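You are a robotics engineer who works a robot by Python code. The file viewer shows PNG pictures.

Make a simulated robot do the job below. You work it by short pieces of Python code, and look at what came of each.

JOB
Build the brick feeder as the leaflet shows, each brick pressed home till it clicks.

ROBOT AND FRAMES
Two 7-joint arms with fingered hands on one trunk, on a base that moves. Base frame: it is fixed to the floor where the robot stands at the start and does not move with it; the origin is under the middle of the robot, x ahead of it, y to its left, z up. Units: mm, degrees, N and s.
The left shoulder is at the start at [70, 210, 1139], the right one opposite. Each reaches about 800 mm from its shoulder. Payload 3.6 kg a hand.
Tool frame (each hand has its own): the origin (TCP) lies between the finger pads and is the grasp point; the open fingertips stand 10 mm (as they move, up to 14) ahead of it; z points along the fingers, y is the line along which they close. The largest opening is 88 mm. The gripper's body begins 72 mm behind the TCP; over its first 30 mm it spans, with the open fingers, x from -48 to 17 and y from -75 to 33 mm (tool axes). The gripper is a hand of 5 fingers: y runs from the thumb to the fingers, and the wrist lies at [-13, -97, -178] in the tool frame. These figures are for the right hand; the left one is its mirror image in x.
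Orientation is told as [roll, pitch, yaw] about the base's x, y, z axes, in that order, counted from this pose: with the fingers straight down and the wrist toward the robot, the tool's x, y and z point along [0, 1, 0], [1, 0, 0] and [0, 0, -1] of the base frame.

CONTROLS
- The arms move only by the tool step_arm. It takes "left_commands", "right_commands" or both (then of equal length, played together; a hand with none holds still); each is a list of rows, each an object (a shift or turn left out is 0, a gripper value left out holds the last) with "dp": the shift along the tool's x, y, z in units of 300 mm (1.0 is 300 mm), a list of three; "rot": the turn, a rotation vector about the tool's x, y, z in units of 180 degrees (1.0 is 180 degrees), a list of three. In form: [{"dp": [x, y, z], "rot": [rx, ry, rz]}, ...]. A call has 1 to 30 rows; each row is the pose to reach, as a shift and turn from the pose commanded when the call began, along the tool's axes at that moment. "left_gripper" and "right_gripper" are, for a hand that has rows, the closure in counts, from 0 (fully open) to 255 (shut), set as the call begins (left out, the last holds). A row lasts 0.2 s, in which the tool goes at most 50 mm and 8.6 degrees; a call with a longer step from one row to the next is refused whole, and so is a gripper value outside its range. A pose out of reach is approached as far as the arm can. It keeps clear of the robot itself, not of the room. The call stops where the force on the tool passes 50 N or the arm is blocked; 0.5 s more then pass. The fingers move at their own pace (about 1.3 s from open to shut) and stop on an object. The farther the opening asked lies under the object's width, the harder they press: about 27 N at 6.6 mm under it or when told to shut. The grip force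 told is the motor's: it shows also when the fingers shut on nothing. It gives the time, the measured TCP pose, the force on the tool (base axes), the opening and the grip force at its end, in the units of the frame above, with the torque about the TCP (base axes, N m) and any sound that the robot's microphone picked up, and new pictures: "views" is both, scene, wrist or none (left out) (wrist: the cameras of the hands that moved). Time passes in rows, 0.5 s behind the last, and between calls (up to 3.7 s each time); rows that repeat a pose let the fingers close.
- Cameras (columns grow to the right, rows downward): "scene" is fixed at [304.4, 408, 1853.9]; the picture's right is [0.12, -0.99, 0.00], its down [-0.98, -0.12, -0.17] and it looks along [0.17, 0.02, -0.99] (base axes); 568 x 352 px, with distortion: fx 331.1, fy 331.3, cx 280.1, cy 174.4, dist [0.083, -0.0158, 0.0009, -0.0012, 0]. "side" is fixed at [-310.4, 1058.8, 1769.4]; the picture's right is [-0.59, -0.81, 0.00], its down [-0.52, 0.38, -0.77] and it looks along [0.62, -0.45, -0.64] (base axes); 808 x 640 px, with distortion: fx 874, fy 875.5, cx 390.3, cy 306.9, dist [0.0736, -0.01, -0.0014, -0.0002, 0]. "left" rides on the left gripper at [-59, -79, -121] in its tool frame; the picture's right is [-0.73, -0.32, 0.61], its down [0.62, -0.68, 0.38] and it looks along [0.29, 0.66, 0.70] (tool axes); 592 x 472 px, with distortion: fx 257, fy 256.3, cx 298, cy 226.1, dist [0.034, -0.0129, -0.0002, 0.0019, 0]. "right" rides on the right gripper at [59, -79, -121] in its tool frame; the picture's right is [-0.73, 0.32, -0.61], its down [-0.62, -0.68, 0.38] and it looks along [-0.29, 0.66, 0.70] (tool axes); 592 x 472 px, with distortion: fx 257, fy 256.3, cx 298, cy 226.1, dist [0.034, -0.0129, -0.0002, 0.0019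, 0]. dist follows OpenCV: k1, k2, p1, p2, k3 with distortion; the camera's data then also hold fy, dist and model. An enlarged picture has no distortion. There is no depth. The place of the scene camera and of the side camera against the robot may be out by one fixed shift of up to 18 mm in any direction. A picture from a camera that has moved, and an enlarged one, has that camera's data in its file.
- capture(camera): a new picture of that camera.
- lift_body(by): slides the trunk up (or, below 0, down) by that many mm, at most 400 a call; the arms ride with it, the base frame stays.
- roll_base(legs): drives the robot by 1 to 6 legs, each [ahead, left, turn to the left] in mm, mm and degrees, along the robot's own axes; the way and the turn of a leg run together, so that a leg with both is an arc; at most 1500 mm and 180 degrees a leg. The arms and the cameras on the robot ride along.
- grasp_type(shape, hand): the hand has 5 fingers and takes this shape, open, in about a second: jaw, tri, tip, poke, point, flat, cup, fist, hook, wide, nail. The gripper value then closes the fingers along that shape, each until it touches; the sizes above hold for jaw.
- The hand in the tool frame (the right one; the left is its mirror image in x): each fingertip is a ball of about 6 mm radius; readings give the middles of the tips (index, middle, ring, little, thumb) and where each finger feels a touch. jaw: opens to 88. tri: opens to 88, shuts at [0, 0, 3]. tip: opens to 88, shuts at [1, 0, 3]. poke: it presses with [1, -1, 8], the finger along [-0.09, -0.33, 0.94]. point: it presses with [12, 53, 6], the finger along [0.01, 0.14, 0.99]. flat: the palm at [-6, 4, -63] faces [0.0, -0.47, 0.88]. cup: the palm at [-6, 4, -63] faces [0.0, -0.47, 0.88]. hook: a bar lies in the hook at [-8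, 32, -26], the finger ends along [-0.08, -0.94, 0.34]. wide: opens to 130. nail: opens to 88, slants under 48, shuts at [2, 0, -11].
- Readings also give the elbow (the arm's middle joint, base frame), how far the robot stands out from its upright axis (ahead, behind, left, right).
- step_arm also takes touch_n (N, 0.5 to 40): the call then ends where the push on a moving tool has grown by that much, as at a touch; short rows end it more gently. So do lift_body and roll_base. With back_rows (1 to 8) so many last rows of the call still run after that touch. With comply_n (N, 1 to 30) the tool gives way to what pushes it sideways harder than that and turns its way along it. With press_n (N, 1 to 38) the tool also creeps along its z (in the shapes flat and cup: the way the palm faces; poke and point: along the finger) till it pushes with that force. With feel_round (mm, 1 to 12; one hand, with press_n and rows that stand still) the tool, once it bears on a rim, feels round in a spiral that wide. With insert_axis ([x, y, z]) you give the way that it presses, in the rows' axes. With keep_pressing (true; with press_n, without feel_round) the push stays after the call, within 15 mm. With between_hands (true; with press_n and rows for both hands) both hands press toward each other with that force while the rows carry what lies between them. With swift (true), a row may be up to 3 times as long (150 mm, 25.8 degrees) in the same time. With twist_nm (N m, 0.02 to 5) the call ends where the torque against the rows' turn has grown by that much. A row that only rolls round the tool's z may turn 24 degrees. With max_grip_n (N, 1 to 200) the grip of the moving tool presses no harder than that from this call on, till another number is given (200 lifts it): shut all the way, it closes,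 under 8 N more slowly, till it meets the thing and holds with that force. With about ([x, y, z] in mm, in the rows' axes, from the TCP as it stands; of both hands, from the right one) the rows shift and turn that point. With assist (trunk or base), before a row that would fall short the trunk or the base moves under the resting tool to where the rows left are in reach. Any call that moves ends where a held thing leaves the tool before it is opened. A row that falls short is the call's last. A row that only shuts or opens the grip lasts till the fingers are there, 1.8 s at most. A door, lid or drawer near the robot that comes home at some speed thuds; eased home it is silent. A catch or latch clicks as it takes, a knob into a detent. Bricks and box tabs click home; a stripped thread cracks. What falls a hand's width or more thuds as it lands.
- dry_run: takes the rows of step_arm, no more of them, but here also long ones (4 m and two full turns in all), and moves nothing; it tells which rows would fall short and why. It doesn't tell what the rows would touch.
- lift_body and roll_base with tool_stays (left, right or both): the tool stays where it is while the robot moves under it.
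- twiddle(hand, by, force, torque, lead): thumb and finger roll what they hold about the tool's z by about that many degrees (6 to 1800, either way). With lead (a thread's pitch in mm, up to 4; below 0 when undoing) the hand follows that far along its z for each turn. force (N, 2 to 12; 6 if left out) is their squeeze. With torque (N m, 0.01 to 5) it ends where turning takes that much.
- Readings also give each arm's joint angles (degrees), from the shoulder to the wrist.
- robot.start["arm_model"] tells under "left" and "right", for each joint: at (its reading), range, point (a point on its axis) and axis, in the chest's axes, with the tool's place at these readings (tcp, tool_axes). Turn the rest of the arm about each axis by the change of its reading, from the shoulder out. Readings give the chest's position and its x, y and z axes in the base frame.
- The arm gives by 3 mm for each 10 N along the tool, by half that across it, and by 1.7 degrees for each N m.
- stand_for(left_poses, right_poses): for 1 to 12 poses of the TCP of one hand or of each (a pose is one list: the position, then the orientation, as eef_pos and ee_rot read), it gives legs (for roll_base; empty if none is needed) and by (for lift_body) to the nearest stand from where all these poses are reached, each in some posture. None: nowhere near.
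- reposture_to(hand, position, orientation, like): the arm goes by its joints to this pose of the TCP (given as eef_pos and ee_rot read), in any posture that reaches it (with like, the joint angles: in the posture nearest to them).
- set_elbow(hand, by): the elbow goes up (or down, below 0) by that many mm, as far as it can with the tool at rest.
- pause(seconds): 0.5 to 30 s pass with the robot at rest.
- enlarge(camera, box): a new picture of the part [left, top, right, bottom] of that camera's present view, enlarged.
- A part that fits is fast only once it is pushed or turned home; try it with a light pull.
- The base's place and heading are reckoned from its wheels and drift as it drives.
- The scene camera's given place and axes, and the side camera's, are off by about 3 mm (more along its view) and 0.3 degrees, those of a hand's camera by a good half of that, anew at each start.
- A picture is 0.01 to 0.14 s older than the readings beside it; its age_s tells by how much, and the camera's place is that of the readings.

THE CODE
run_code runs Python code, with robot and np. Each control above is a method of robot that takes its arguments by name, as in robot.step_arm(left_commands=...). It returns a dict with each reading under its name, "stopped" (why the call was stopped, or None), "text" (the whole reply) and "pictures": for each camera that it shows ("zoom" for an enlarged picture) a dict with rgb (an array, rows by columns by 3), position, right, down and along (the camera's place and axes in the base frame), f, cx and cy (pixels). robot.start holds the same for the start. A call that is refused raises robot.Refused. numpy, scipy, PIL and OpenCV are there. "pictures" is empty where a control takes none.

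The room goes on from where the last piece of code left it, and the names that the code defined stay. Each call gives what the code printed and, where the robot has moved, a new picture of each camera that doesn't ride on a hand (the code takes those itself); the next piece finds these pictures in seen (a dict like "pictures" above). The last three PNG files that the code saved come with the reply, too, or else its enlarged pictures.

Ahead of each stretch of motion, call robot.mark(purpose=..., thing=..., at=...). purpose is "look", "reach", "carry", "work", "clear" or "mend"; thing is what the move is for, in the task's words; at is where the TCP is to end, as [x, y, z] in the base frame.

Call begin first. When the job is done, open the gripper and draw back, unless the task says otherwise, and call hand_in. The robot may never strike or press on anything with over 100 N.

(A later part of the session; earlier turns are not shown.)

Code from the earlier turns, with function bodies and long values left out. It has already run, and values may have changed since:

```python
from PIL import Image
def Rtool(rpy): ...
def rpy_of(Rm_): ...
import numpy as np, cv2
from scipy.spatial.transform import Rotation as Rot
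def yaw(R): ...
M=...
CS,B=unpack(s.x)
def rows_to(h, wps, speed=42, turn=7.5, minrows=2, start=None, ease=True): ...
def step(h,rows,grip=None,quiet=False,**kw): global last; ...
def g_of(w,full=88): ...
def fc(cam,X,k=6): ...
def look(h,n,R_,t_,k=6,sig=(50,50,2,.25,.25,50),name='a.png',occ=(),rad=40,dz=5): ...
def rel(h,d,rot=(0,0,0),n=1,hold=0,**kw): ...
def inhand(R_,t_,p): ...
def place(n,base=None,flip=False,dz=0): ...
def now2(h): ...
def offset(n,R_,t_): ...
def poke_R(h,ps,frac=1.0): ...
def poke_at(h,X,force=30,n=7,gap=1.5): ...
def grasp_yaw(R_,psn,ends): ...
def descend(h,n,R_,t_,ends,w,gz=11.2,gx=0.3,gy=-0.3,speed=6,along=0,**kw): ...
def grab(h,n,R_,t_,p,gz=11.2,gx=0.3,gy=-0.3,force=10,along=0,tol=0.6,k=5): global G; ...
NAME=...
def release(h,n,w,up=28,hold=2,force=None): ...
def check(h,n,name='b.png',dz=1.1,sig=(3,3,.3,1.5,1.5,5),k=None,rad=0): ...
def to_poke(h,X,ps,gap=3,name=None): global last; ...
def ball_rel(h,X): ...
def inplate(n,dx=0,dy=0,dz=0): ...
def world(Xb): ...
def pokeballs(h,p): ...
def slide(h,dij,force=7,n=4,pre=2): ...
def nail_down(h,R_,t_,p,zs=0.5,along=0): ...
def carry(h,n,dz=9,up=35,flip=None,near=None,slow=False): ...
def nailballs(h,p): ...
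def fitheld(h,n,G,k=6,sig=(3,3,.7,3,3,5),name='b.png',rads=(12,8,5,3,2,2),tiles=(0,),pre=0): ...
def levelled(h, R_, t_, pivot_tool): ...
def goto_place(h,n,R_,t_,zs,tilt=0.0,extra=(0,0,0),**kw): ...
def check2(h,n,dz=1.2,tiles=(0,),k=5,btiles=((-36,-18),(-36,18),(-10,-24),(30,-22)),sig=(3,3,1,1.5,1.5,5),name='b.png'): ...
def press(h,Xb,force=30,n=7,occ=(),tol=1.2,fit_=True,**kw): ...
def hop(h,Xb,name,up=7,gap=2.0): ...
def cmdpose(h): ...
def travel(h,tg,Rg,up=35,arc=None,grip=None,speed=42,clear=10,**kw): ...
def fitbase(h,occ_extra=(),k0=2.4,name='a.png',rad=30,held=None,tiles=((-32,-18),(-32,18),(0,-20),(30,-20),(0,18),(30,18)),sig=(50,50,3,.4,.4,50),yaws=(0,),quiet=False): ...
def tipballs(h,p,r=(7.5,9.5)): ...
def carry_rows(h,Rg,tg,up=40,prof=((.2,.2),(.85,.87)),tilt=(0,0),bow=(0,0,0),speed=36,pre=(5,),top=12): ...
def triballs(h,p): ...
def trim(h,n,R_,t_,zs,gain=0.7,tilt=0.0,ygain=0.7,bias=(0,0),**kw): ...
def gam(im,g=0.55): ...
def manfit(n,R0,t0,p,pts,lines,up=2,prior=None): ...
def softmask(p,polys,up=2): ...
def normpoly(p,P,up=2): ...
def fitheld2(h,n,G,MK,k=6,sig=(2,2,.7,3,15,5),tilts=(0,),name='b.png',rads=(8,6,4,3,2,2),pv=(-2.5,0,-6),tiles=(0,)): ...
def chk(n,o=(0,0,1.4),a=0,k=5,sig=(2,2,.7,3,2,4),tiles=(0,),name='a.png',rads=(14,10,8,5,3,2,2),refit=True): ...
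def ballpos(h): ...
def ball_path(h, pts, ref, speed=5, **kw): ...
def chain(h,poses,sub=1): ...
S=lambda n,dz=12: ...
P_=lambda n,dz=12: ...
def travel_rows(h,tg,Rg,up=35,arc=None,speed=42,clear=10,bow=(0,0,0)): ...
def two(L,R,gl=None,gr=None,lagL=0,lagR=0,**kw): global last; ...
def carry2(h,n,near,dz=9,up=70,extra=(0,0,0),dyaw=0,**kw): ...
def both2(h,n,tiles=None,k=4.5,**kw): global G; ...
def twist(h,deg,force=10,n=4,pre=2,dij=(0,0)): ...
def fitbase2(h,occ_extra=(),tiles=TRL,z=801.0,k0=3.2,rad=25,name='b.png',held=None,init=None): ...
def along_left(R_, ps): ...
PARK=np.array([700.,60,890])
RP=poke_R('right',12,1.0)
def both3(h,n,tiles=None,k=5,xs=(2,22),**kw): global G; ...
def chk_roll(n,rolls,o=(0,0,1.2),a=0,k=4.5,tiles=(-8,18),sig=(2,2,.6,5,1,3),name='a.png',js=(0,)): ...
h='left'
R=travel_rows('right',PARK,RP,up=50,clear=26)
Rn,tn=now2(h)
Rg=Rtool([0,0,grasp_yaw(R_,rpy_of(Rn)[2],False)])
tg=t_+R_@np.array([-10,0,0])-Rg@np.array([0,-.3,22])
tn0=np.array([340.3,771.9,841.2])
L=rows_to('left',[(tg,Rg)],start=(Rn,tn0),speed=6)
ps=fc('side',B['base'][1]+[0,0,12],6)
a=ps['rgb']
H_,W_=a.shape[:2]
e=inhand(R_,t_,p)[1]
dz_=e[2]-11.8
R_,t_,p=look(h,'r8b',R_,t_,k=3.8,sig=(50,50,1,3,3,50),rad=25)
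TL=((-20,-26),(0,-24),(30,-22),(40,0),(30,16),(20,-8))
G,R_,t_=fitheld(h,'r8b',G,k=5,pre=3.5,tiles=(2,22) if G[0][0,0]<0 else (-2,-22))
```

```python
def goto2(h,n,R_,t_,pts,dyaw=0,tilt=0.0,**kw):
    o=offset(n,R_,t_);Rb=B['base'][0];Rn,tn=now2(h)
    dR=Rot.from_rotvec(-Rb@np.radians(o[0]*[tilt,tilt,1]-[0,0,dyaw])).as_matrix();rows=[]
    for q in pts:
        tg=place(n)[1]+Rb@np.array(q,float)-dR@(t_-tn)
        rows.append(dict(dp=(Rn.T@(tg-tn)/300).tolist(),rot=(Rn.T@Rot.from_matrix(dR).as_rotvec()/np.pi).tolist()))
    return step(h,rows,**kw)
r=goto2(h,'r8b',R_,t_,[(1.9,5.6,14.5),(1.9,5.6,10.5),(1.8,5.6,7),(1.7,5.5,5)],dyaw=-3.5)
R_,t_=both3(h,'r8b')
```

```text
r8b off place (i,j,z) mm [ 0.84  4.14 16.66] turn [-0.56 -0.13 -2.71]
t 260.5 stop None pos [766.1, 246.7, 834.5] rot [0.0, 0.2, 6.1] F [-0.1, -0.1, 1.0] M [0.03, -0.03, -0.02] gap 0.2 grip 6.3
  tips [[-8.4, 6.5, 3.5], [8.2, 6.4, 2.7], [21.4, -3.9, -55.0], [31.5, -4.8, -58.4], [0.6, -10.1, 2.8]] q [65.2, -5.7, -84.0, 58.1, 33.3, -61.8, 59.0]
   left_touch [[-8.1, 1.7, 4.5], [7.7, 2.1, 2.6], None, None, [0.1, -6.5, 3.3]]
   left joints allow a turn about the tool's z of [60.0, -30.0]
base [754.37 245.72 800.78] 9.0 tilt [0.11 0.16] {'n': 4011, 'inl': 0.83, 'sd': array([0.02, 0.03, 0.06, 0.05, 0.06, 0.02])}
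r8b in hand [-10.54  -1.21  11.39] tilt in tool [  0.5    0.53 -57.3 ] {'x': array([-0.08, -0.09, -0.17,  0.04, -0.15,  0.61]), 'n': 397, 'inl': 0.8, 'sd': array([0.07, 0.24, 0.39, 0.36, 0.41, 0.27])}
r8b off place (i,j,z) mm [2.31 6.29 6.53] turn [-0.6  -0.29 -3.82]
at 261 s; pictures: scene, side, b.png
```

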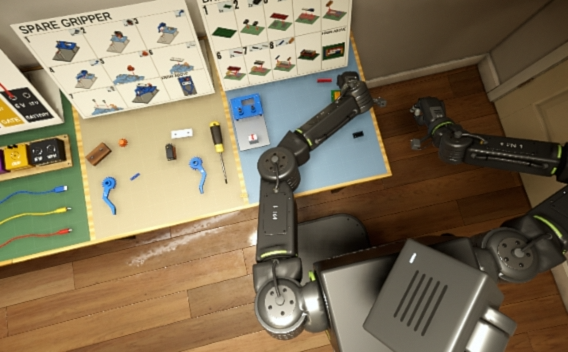

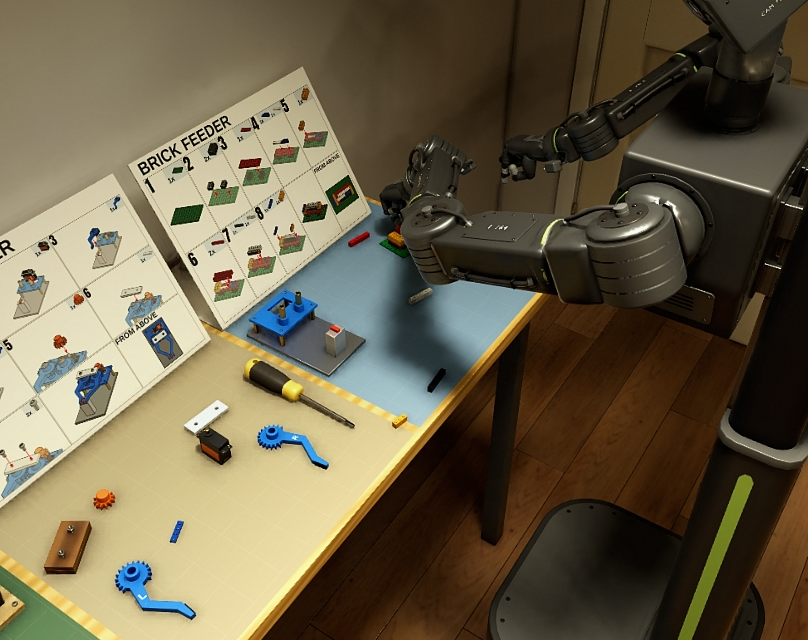

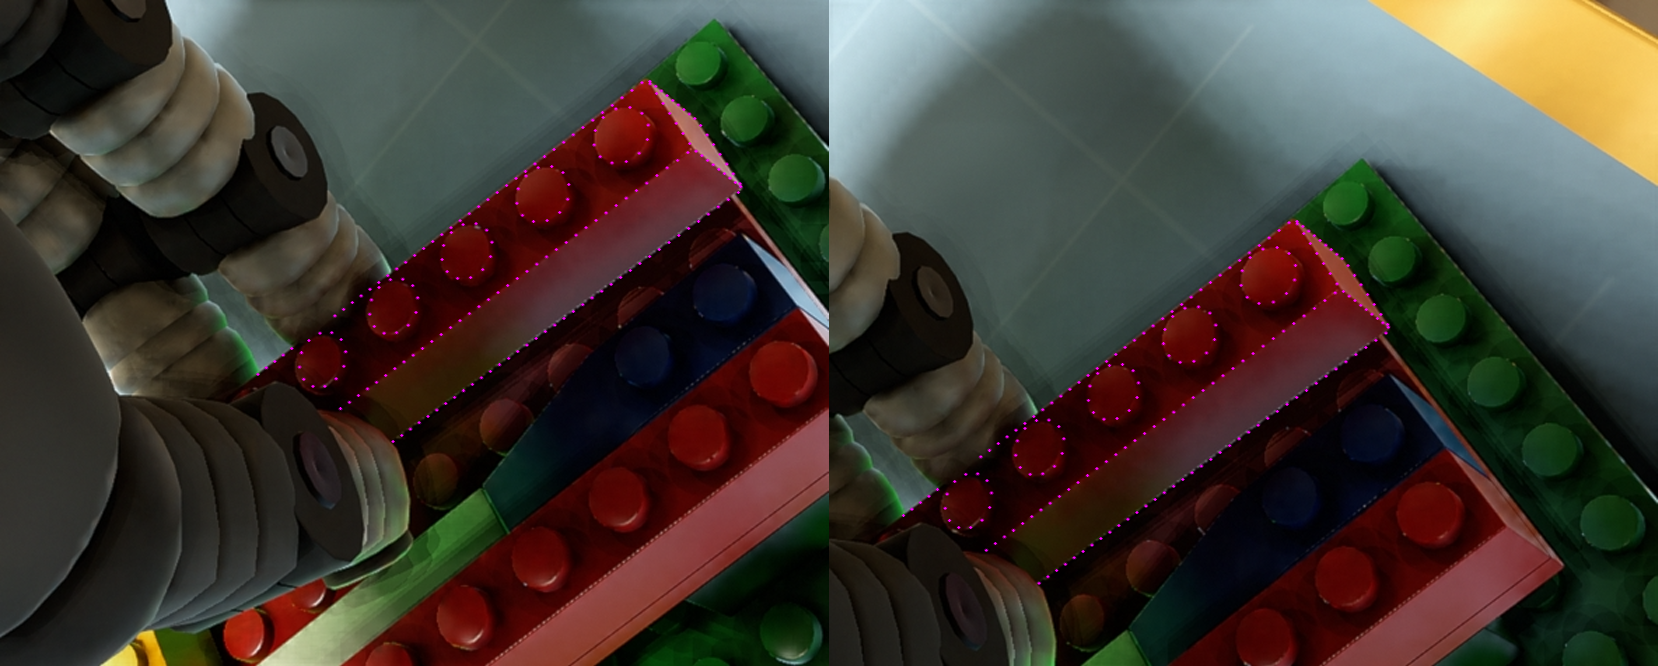

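```python
r=goto2(h,'r8b',R_,t_,[(1.1,5.4,4.4),(0.7,5.2,2.6)],dyaw=-3.0)
R_,t_=both3(h,'r8b')
```

```text
r8b off place (i,j,z) mm [2.31 6.29 6.53] turn [-0.6  -0.29 -3.82]
t 261.4 stop None pos [766.5, 247.3, 829.0] rot [0.2, 0.4, 6.7] F [0.0, 0.4, 0.0] M [-0.02, 0.0, 0.01] gap 0.2 grip 6.1
  tips [[-8.4, 6.5, 3.5], [8.2, 6.4, 2.7], [21.4, -3.9, -55.0], [31.5, -4.8, -58.4], [0.6, -10.1, 2.8]] q [64.7, -6.0, -84.1, 57.5, 32.9, -61.6, 59.4]
   left_touch [[-8.2, 1.9, 4.3], [7.8, 2.6, 2.8], None, None, [-0.4, -6.0, 2.5]]
   left joints allow a turn about the tool's z of [60.0, -30.0]
base [753.81 245.91 801.54] 9.01 tilt [0.19 0.08] {'n': 3911, 'inl': 0.81, 'sd': array([0.02, 0.02, 0.05, 0.05, 0.04, 0.02])}
r8b in hand [-10.65  -1.7   10.57] tilt in tool [  0.58   0.21 -57.3 ] {'x': array([-0.1 , -0.53, -0.82, -0.32, -0.07, -0.09]), 'n': 407, 'inl': 0.84, 'sd': array([0.07, 0.21, 0.33, 0.36, 0.41, 0.27])}
r8b off place (i,j,z) mm [1.89 5.63 2.69] turn [-0.24 -0.31 -3.26]
at 261 s; pictures: scene, side, b.png
```

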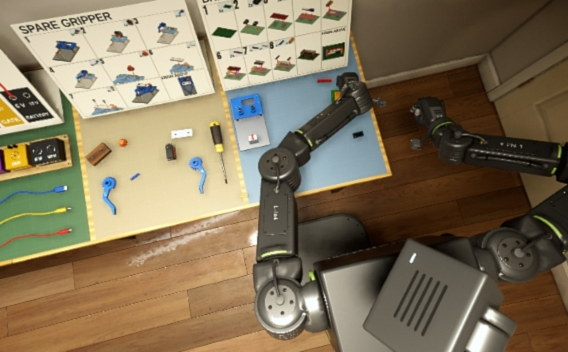

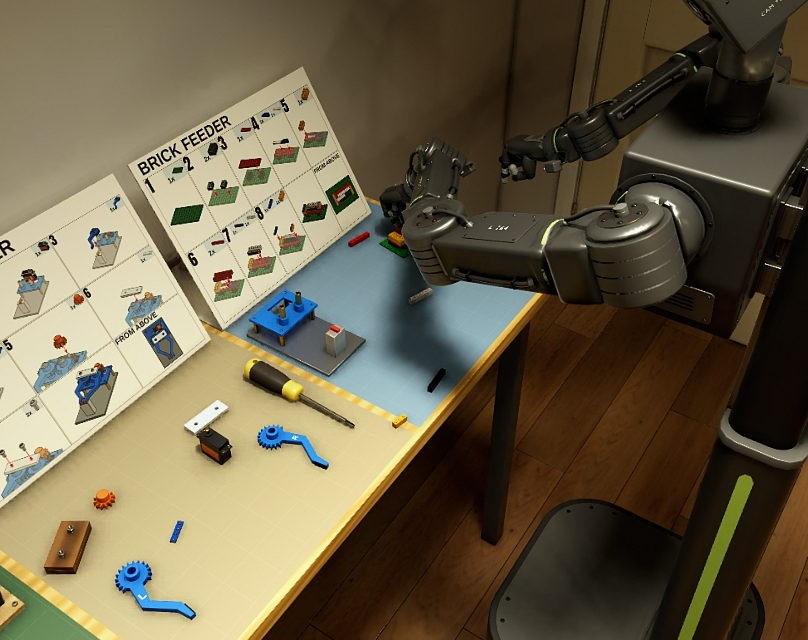

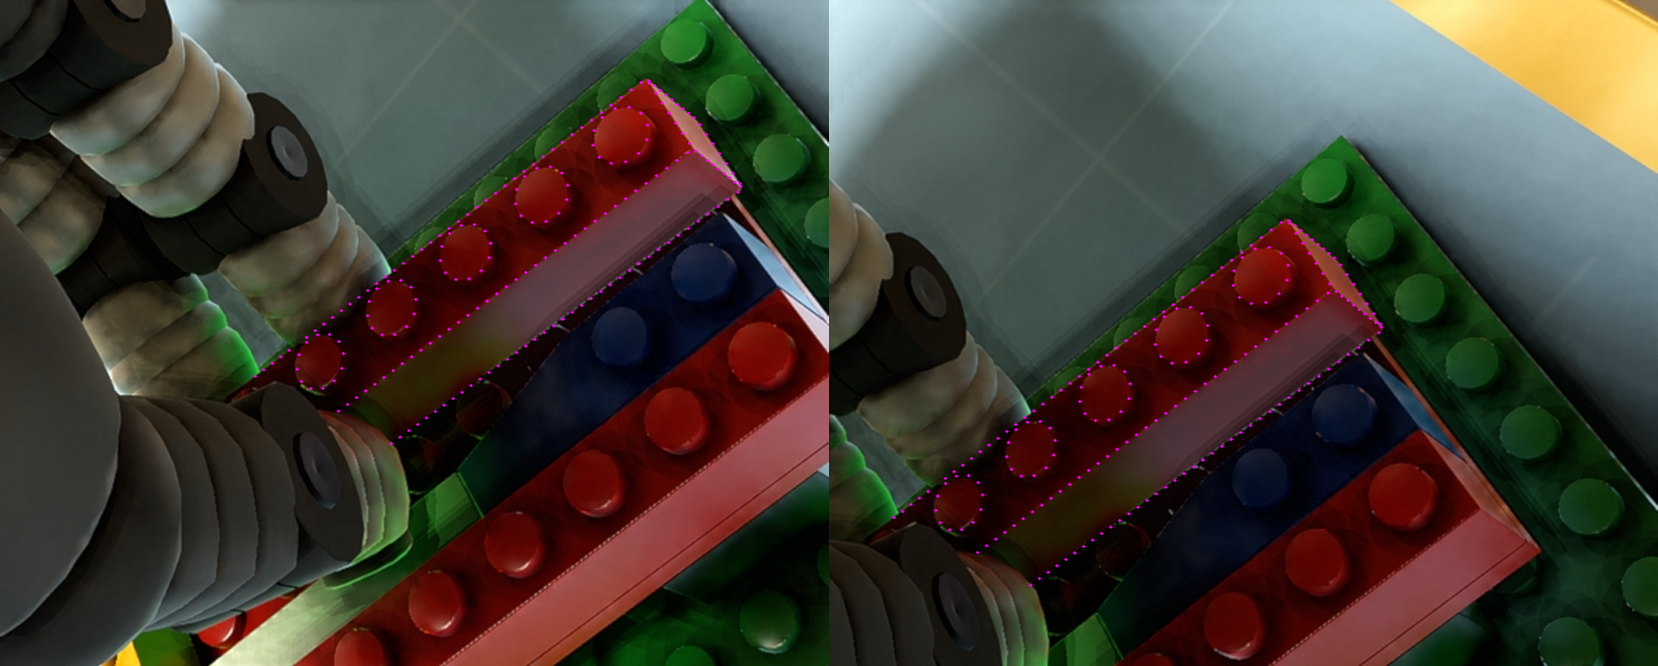

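```python
Rn,tn=now2(h);Rb=B['base'][0]
r=rel(h,Rn.T@Rb@np.array([-1.6,-0.9,-0.2]),n=2)
R_,t_=both3(h,'r8b')
```

```text
t 262.2 stop None pos [764.7, 248.8, 831.6] rot [0.2, 0.3, 6.7] F [-0.2, 0.2, 0.5] M [0.01, 0.01, -0.01] gap 0.2 grip 6.3
  tips [[-8.4, 6.5, 3.5], [7.9, 7.0, 3.4], [21.4, -3.9, -55.0], [31.5, -4.8, -58.4], [0.3, -10.2, 2.4]] q [65.5, -5.4, -85.5, 58.3, 33.8, -61.3, 60.4]
   left_touch [[-8.0, 2.1, 3.2], [7.9, 3.4, 2.5], None, None, [0.5, -5.9, 2.7]]
   left joints allow a turn about the tool's z of [70.0, -30.0]
base [753.4  245.58 800.62] 9.15 tilt [0.25 0.18] {'n': 3925, 'inl': 0.83, 'sd': array([0.02, 0.02, 0.05, 0.05, 0.05, 0.02])}
r8b in hand [-10.31  -2.08  10.19] tilt in tool [  0.66  -0.71 -57.29] {'x': array([ 0.34, -0.48, -0.38, -0.94, -0.08,  1.76]), 'n': 390, 'inl': 0.89, 'sd': array([0.07, 0.19, 0.31, 0.43, 0.4 , 0.26])}
r8b off place (i,j,z) mm [-0.06  4.46  3.07] turn [ 0.63 -0.38 -5.1 ]
at 262 s; pictures: scene, side, b.png
```

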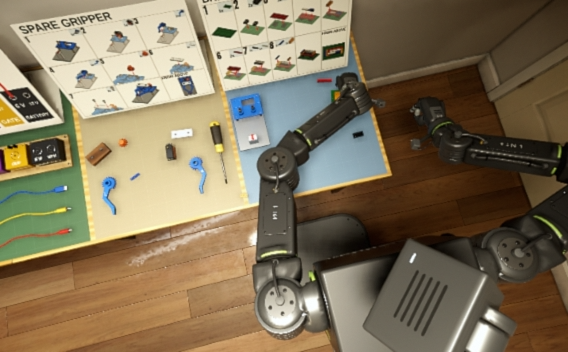

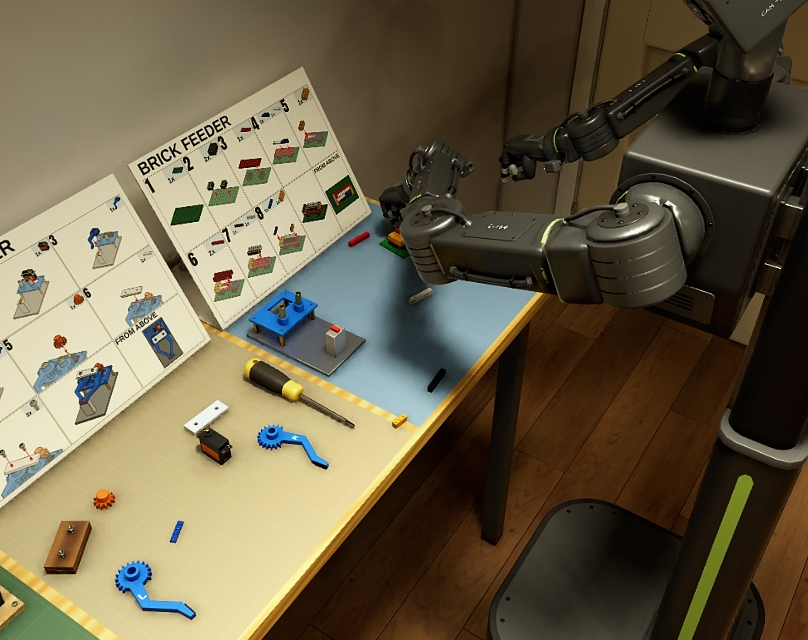

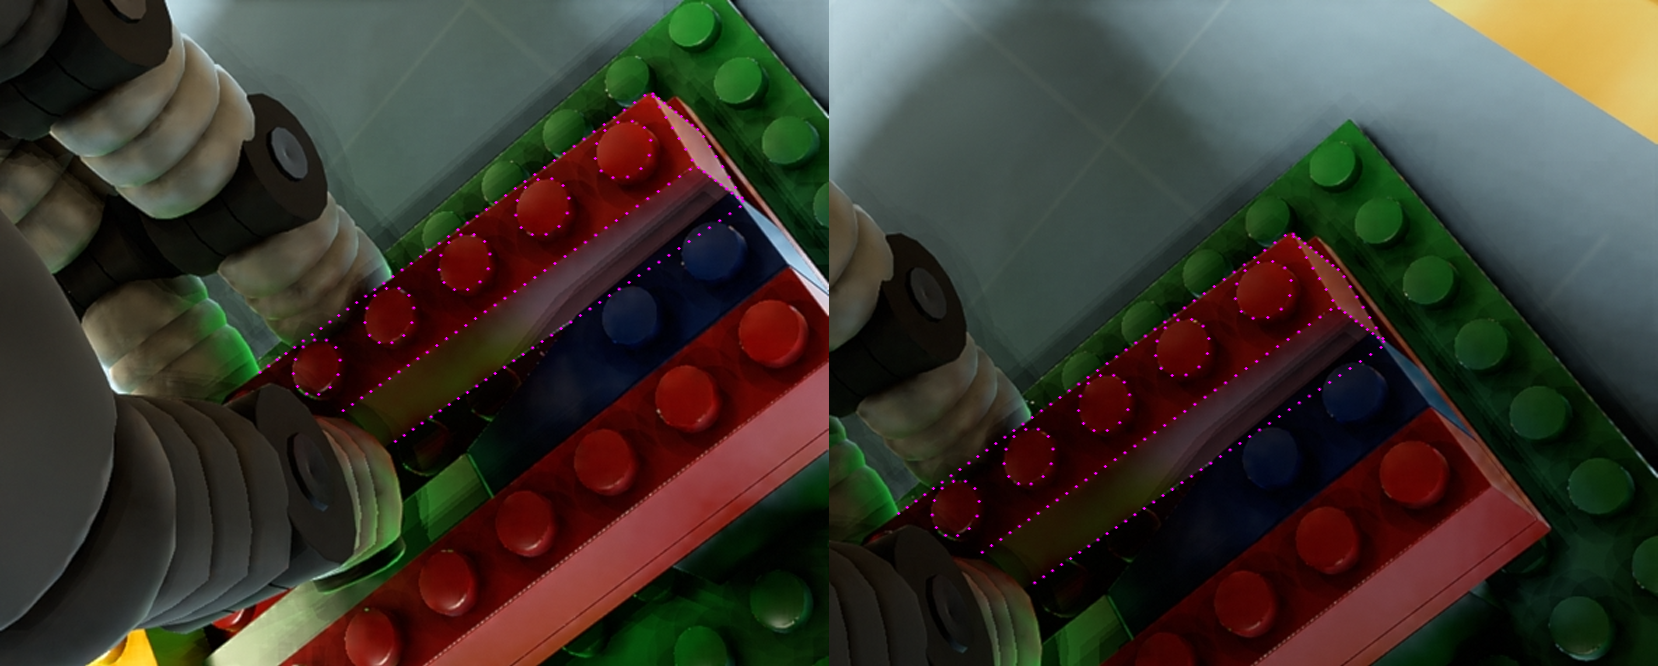

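```python
r=rel(h,Rn.T@Rb@np.array([0.1,0.2,-1.1]),n=1,hold=1)
R_,t_=both3(h,'r8b')
```

```text
t 262.6 stop None pos [763.4, 249.5, 829.2] rot [0.2, 0.3, 6.7] F [0.3, -0.3, 0.7] M [0.03, 0.02, 0.05] gap 0.9 grip 6.2
  tips [[-8.4, 6.5, 3.5], [7.9, 7.0, 3.4], [21.4, -3.9, -55.0], [31.5, -4.8, -58.4], [-0.2, -9.9, 3.3]] q [65.4, -5.3, -85.6, 58.5, 33.7, -61.3, 60.5]
   left_touch [[-7.9, 2.2, 2.8], [8.5, 2.9, 3.3], None, None, [0.5, -6.3, 3.8]]
   left joints allow a turn about the tool's z of [70.0, -30.0]
base [753.97 246.66 800.26] 9.32 tilt [0.23 0.14] {'n': 3949, 'inl': 0.8, 'sd': array([0.02, 0.02, 0.05, 0.05, 0.05, 0.02])}
r8b in hand [-10.51  -2.11   9.84] tilt in tool [  0.6    0.51 -57.29] {'x': array([-0.2 ,  0.11, -0.35,  1.22,  0.07, -0.14]), 'n': 376, 'inl': 0.83, 'sd': array([0.07, 0.19, 0.31, 0.47, 0.4 , 0.28])}
r8b off place (i,j,z) mm [-0.04  3.62  2.96] turn [-0.55 -0.34 -5.05]
at 263 s; pictures: scene, side, b.png
```

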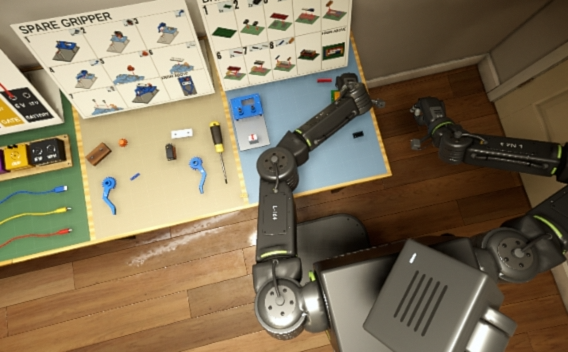

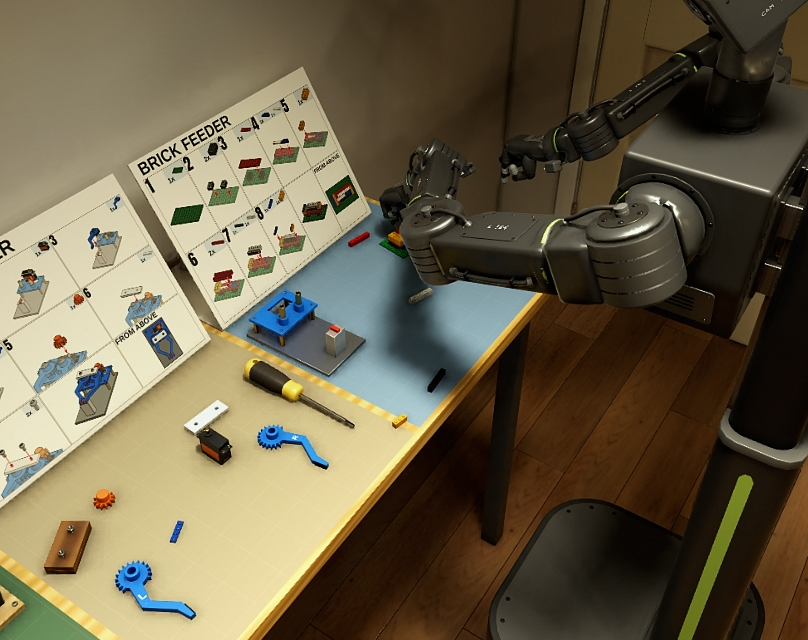

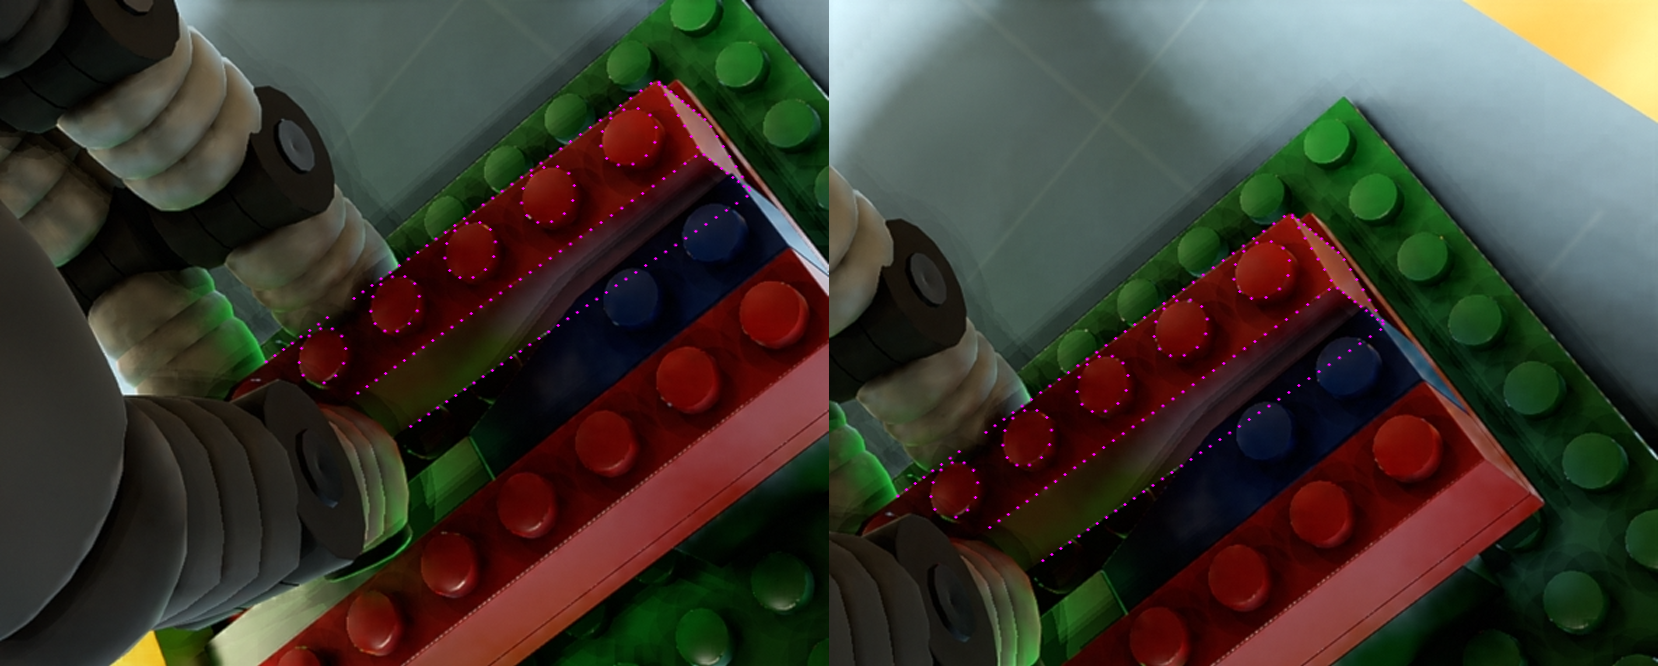

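```python
Rn,tn=now2(h);Rb=B['base'][0]
robot.mark(purpose='clear',thing=NAME['r8b'],at=(tn+[0,0,18]).tolist())
rows=[dict(dp=(Rn.T@Rb@np.array(q)/300).tolist()) for q in[(0,.8,.3),(0,1.4,.6),(0,1.6,4),(0,1.6,10),(0,1,17)]]
r=step(h,rows,grip=g_of(10.5))
fitbase(h,occ_extra=[(M['r8b'],place('r8b')[0],place('r8b')[1]+Rb@np.array([0,4,1.7]))],name=None,tiles=TL,rad=30)
R_,t_=chk_roll('r8b',(-12,0,12),o=(0,4,1.7),a=-5,tiles=(-6,20),js=(-1.5,0,1.5))
```

```text
t 264.8 stop None pos [766.7, 249.9, 845.4] rot [0.2, 0.3, 6.7] F [0.5, 0.0, 0.1] M [-0.01, 0.0, 0.0] gap 8.5 grip 0.0
  tips [[-7.2, 11.7, 4.0], [7.4, 11.4, 3.9], [20.7, -6.3, -46.4], [30.3, -7.1, -52.7], [0.0, -12.1, 2.8]] q [66.6, -4.6, -84.5, 60.6, 34.5, -63.4, 60.1]
   left joints allow a turn about the tool's z of [70.0, -40.0]
base [750.26 244.84 800.78] 9.23 tilt [0.05 0.17] {'n': 4371, 'inl': 0.82, 'sd': array([0.02, 0.02, 0.05, 0.05, 0.04, 0.02])}
-12 -1.5 0.7 359 r8b off place (i,j,z) mm [0.31 3.22 2.11] turn [-10.64  -0.69  -5.1 ]
-12 0 0.82 444 r8b off place (i,j,z) mm [0.24 5.63 1.56] turn [-0.07 -0.68 -4.85]
-12 1.5 0.69 335 r8b off place (i,j,z) mm [0.35 4.97 1.68] turn [-15.21  -0.84  -5.53]
0 -1.5 0.58 331 r8b off place (i,j,z) mm [0.47 2.16 1.73] turn [-4.29  0.13 -4.48]
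0 0 0.68 368 r8b off place (i,j,z) mm [0.41 5.68 2.07] turn [11.69 -0.12 -4.4 ]
0 1.5 0.84 446 r8b off place (i,j,z) mm [0.23 5.66 1.53] turn [ 0.06 -0.67 -4.83]
12 -1.5 0.57 278 r8b off place (i,j,z) mm [0.45 1.88 1.59] turn [ 7.29  0.35 -5.5 ]
12 0 0.62 332 r8b off place (i,j,z) mm [0.49 4.99 1.81] turn [19.99  0.93 -4.25]
12 1.5 0.61 386 r8b off place (i,j,z) mm [0.47 5.76 1.89] turn [13.11  0.68 -3.99]
at 265 s; pictures: scene, side, a.png
```

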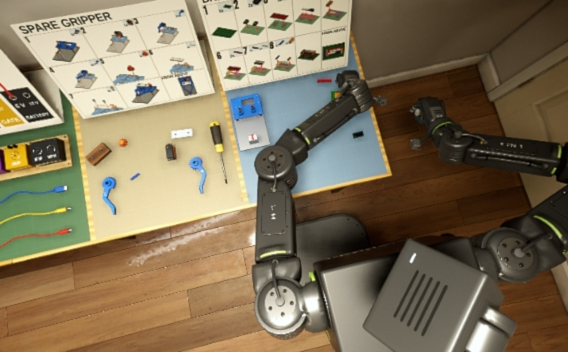

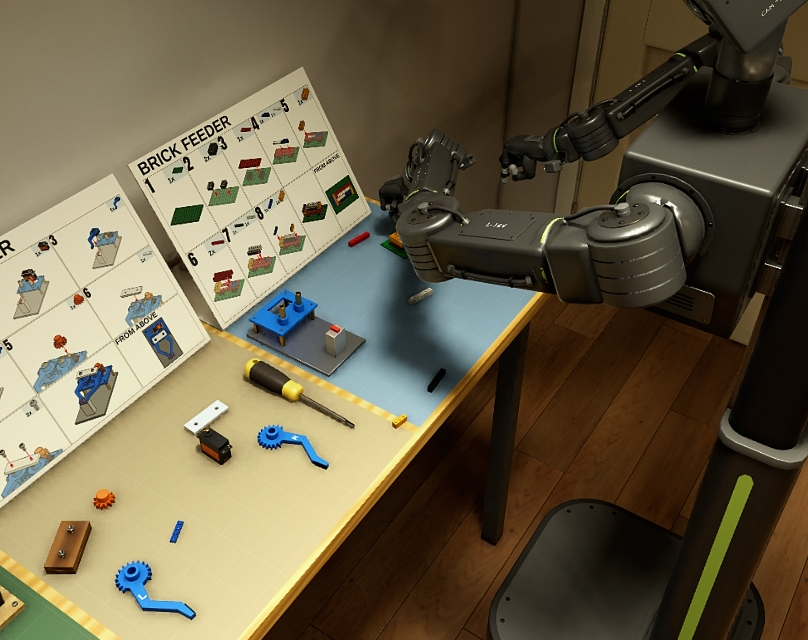

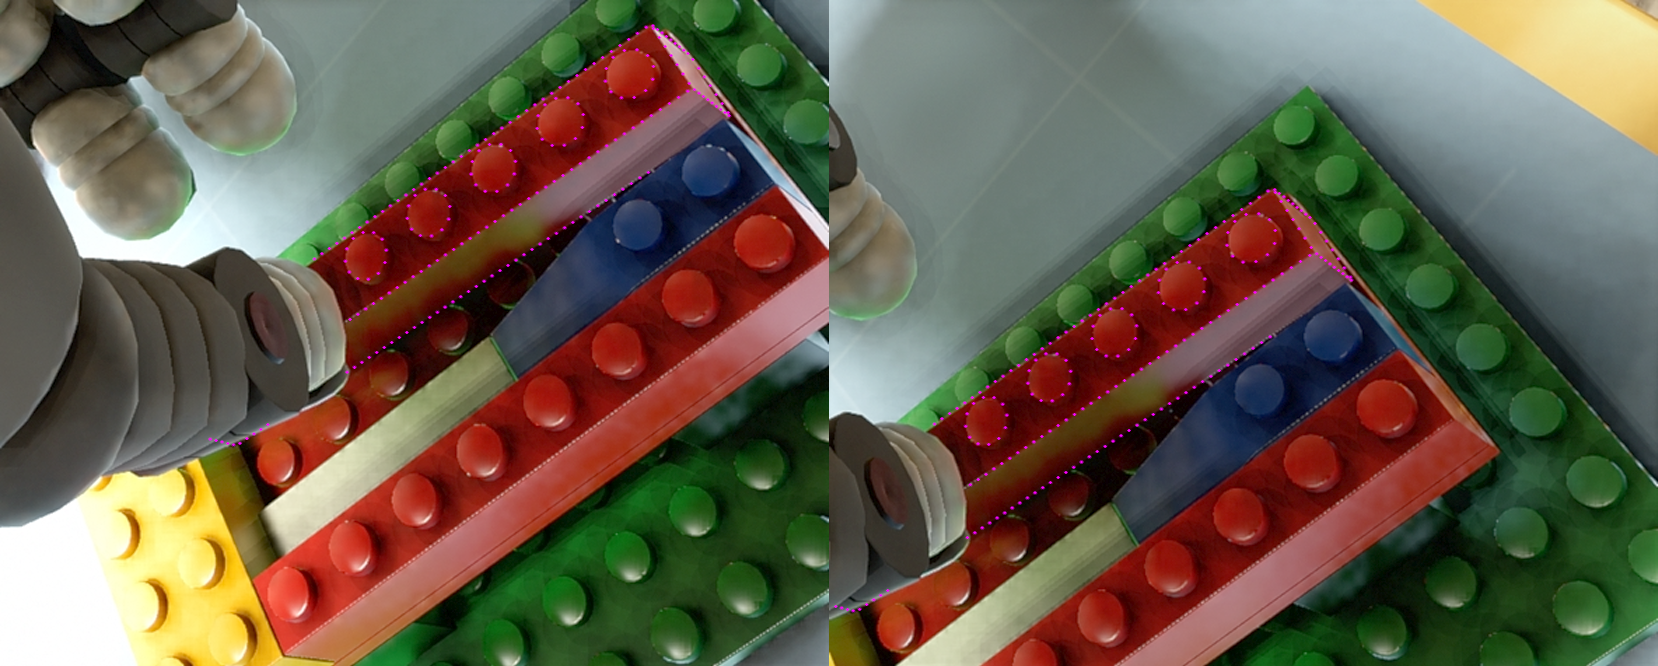

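```python
Rn,tn=now2(h);Rb,tb=B['base'];Rg=Rtool([0,0,yaw(Rb)+90-1.0])
tg=world([64-48,28.8-32,16+13.0])
robot.mark(purpose='work',thing=NAME['r8b'],at=tg.tolist())
rows=rows_to(h,[(tg+[0,0,14.5],Rg),(tg+[0,0,13],Rg),(tg,Rg)],start=(Rn,tn),speed=6,turn=4);print(len(rows))
r=step(h,rows,grip=g_of(46))
def toolpos(h): Rn,tn=now2(h);Rb,tb=B['base'];return Rb.T@(tn-tb)+[48,32,-16]
fitbase(h,occ_extra=[(M['r8b'],R_,t_)],name='a.png',tiles=TL,rad=30,k0=3.2);print(toolpos(h))
```

```text
8
t 266.8 stop None pos [750.3, 227.7, 831.0] rot [-0.2, -0.1, 8.2] F [-0.2, 0.0, 0.3] M [0.02, -0.01, -0.03] gap 44.3 grip 0.1
  tips [[-7.0, 29.3, 4.1], [8.0, 28.9, 4.3], [20.7, -6.3, -46.4], [29.2, -7.1, -51.8], [0.1, -29.0, 2.7]] q [64.1, -6.2, -85.6, 62.1, 30.4, -65.3, 65.4]
   left joints allow a turn about the tool's z of [80.0, -30.0]
base [750.14 245.58 801.53] 9.4 tilt [0.31 0.06] {'n': 3268, 'inl': 0.74, 'sd': array([0.03, 0.04, 0.06, 0.05, 0.05, 0.03])}
[64.59 28.1  14.38]
at 267 s; pictures: scene, side, a.png
```

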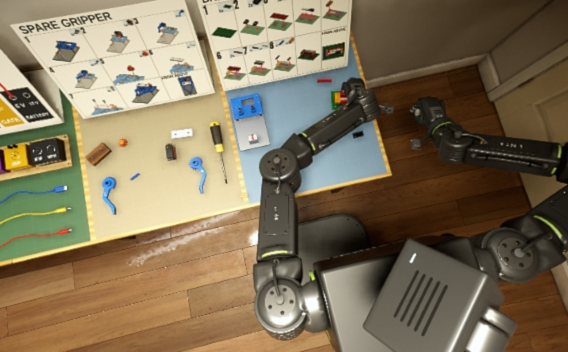

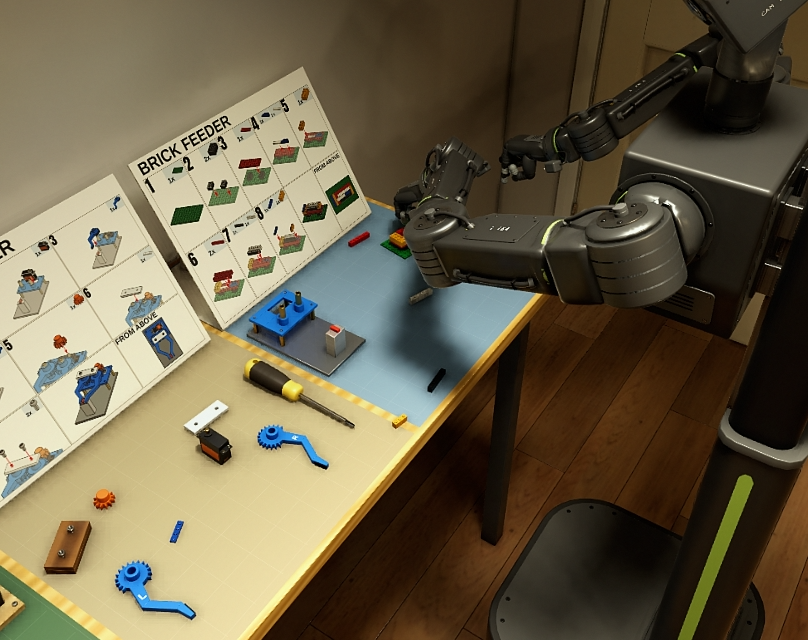

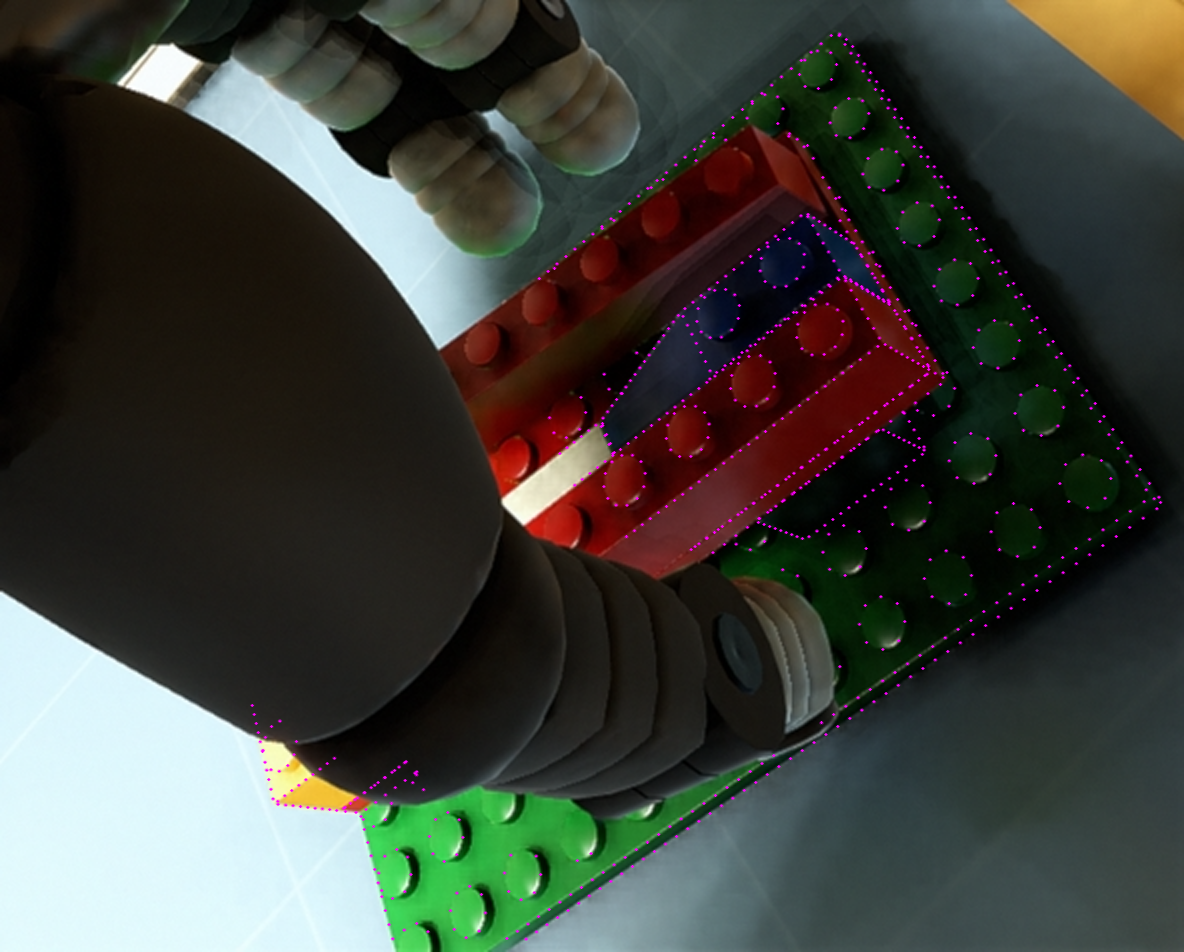

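```python
r=rel(h,[0.5,0.6,1.7],n=1,hold=1,grip=255,max_grip_n=4)
fitbase(h,occ_extra=[(M['r8b'],)+place('r8b',dz=1.6)],name=None,tiles=TL,rad=40,k0=3.2);print(toolpos(h))
R_,t_=chk_roll('r8b',(-12,0,12),o=(0,0,1.6),a=0,tiles=(4,22),js=(0,1.5))
```

```text
t 267.8 stop None pos [751.5, 228.2, 828.3] rot [-0.2, -0.2, 8.2] F [-0.4, 0.4, 2.1] M [0.07, -0.08, -0.01] gap 19.8 grip 0.1
  tips [[-7.0, 16.6, 3.5], [8.0, 16.5, 4.1], [20.7, -6.3, -46.4], [29.2, -7.1, -51.8], [0.3, -19.1, 3.0]] q [63.9, -6.5, -85.6, 61.3, 30.2, -64.7, 65.2]
   left_touch [None, [4.7, 16.0, 11.3], None, None, [0.5, -14.2, 3.3]]
   left joints allow a turn about the tool's z of [70.0, -30.0]
base [751.02 244.85 800.89] 8.07 tilt [0.44 0.12] {'n': 2827, 'inl': 0.66, 'sd': array([0.04, 0.04, 0.08, 0.05, 0.06, 0.04])}
[63.12 30.01 12.34]
-12 0 0.6 177 r8b off place (i,j,z) mm [-0.64 -0.91  1.56] turn [-18.29  -0.4    0.78]
-12 1.5 0.64 222 r8b off place (i,j,z) mm [0.12 1.78 1.75] turn [-5.84 -0.09  1.05]
0 0 0.84 267 r8b off place (i,j,z) mm [-0.65  0.44  2.04] turn [ 2.57 -0.14  0.64]
0 1.5 0.83 266 r8b off place (i,j,z) mm [-0.67  0.53  1.97] turn [ 2.73 -0.16  0.62]
12 0 0.55 197 r8b off place (i,j,z) mm [-0.29 -0.28  1.52] turn [11.04 -0.02  2.05]
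12 1.5 0.83 266 r8b off place (i,j,z) mm [-0.71  0.72  1.92] turn [ 3.59 -0.08  0.69]
at 273 s; pictures: scene, side, a.png
```

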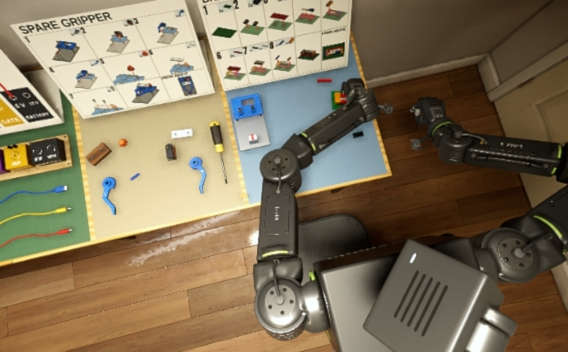

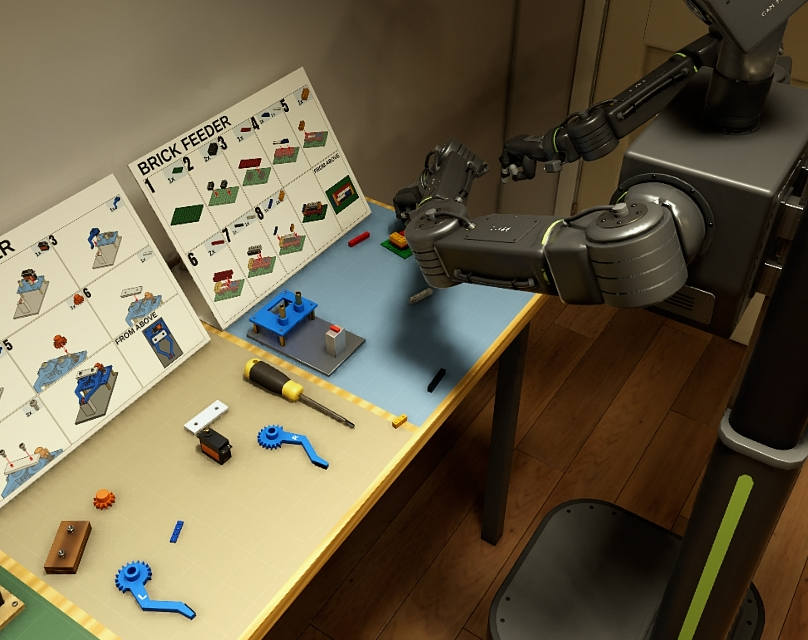

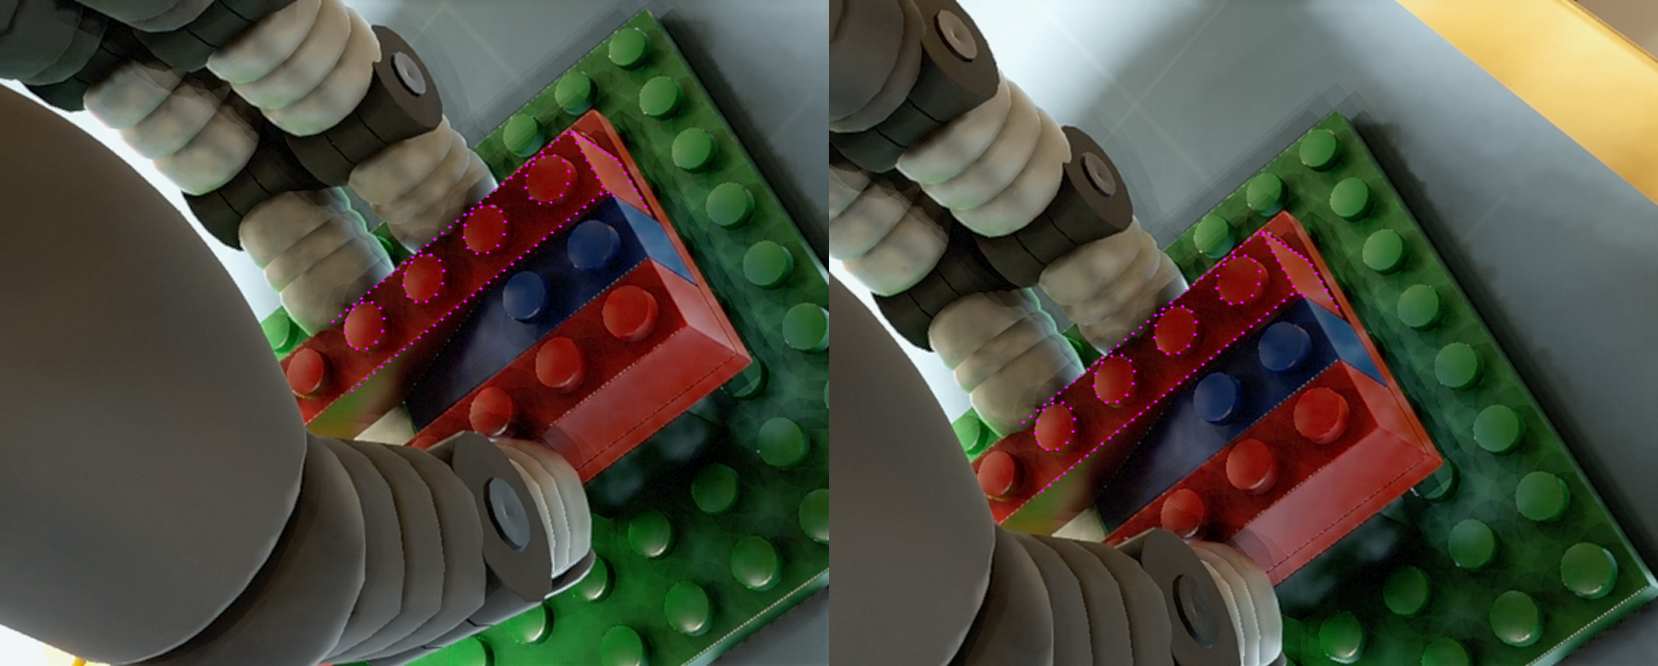

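```python
fitbase(h,occ_extra=[(M['r8b'],)+place('r8b',dz=1.6)],name=None,tiles=TL,rad=40,k0=3.2);print(toolpos(h))
R_,t_=chk_roll('r8b',(-6,0,6),o=(0,0,1.6),a=0,tiles=(4,22),js=(0,))
```

```text
base [751.07 245.79 801.97] 8.61 tilt [0.25 0.07] {'n': 2949, 'inl': 0.77, 'sd': array([0.03, 0.04, 0.07, 0.05, 0.06, 0.03])}
[64.07 29.75 11.28]
-6 0 0.56 193 r8b off place (i,j,z) mm [-0.05 -2.12  1.33] turn [-14.75   0.01   1.63]
0 0 0.93 264 r8b off place (i,j,z) mm [ 0.05 -0.27  1.53] turn [ 1.88 -0.02 -0.04]
6 0 0.91 264 r8b off place (i,j,z) mm [ 0.02 -0.21  1.49] turn [ 2.06 -0.01 -0.03]
at 280 s; pictures: a.png
```

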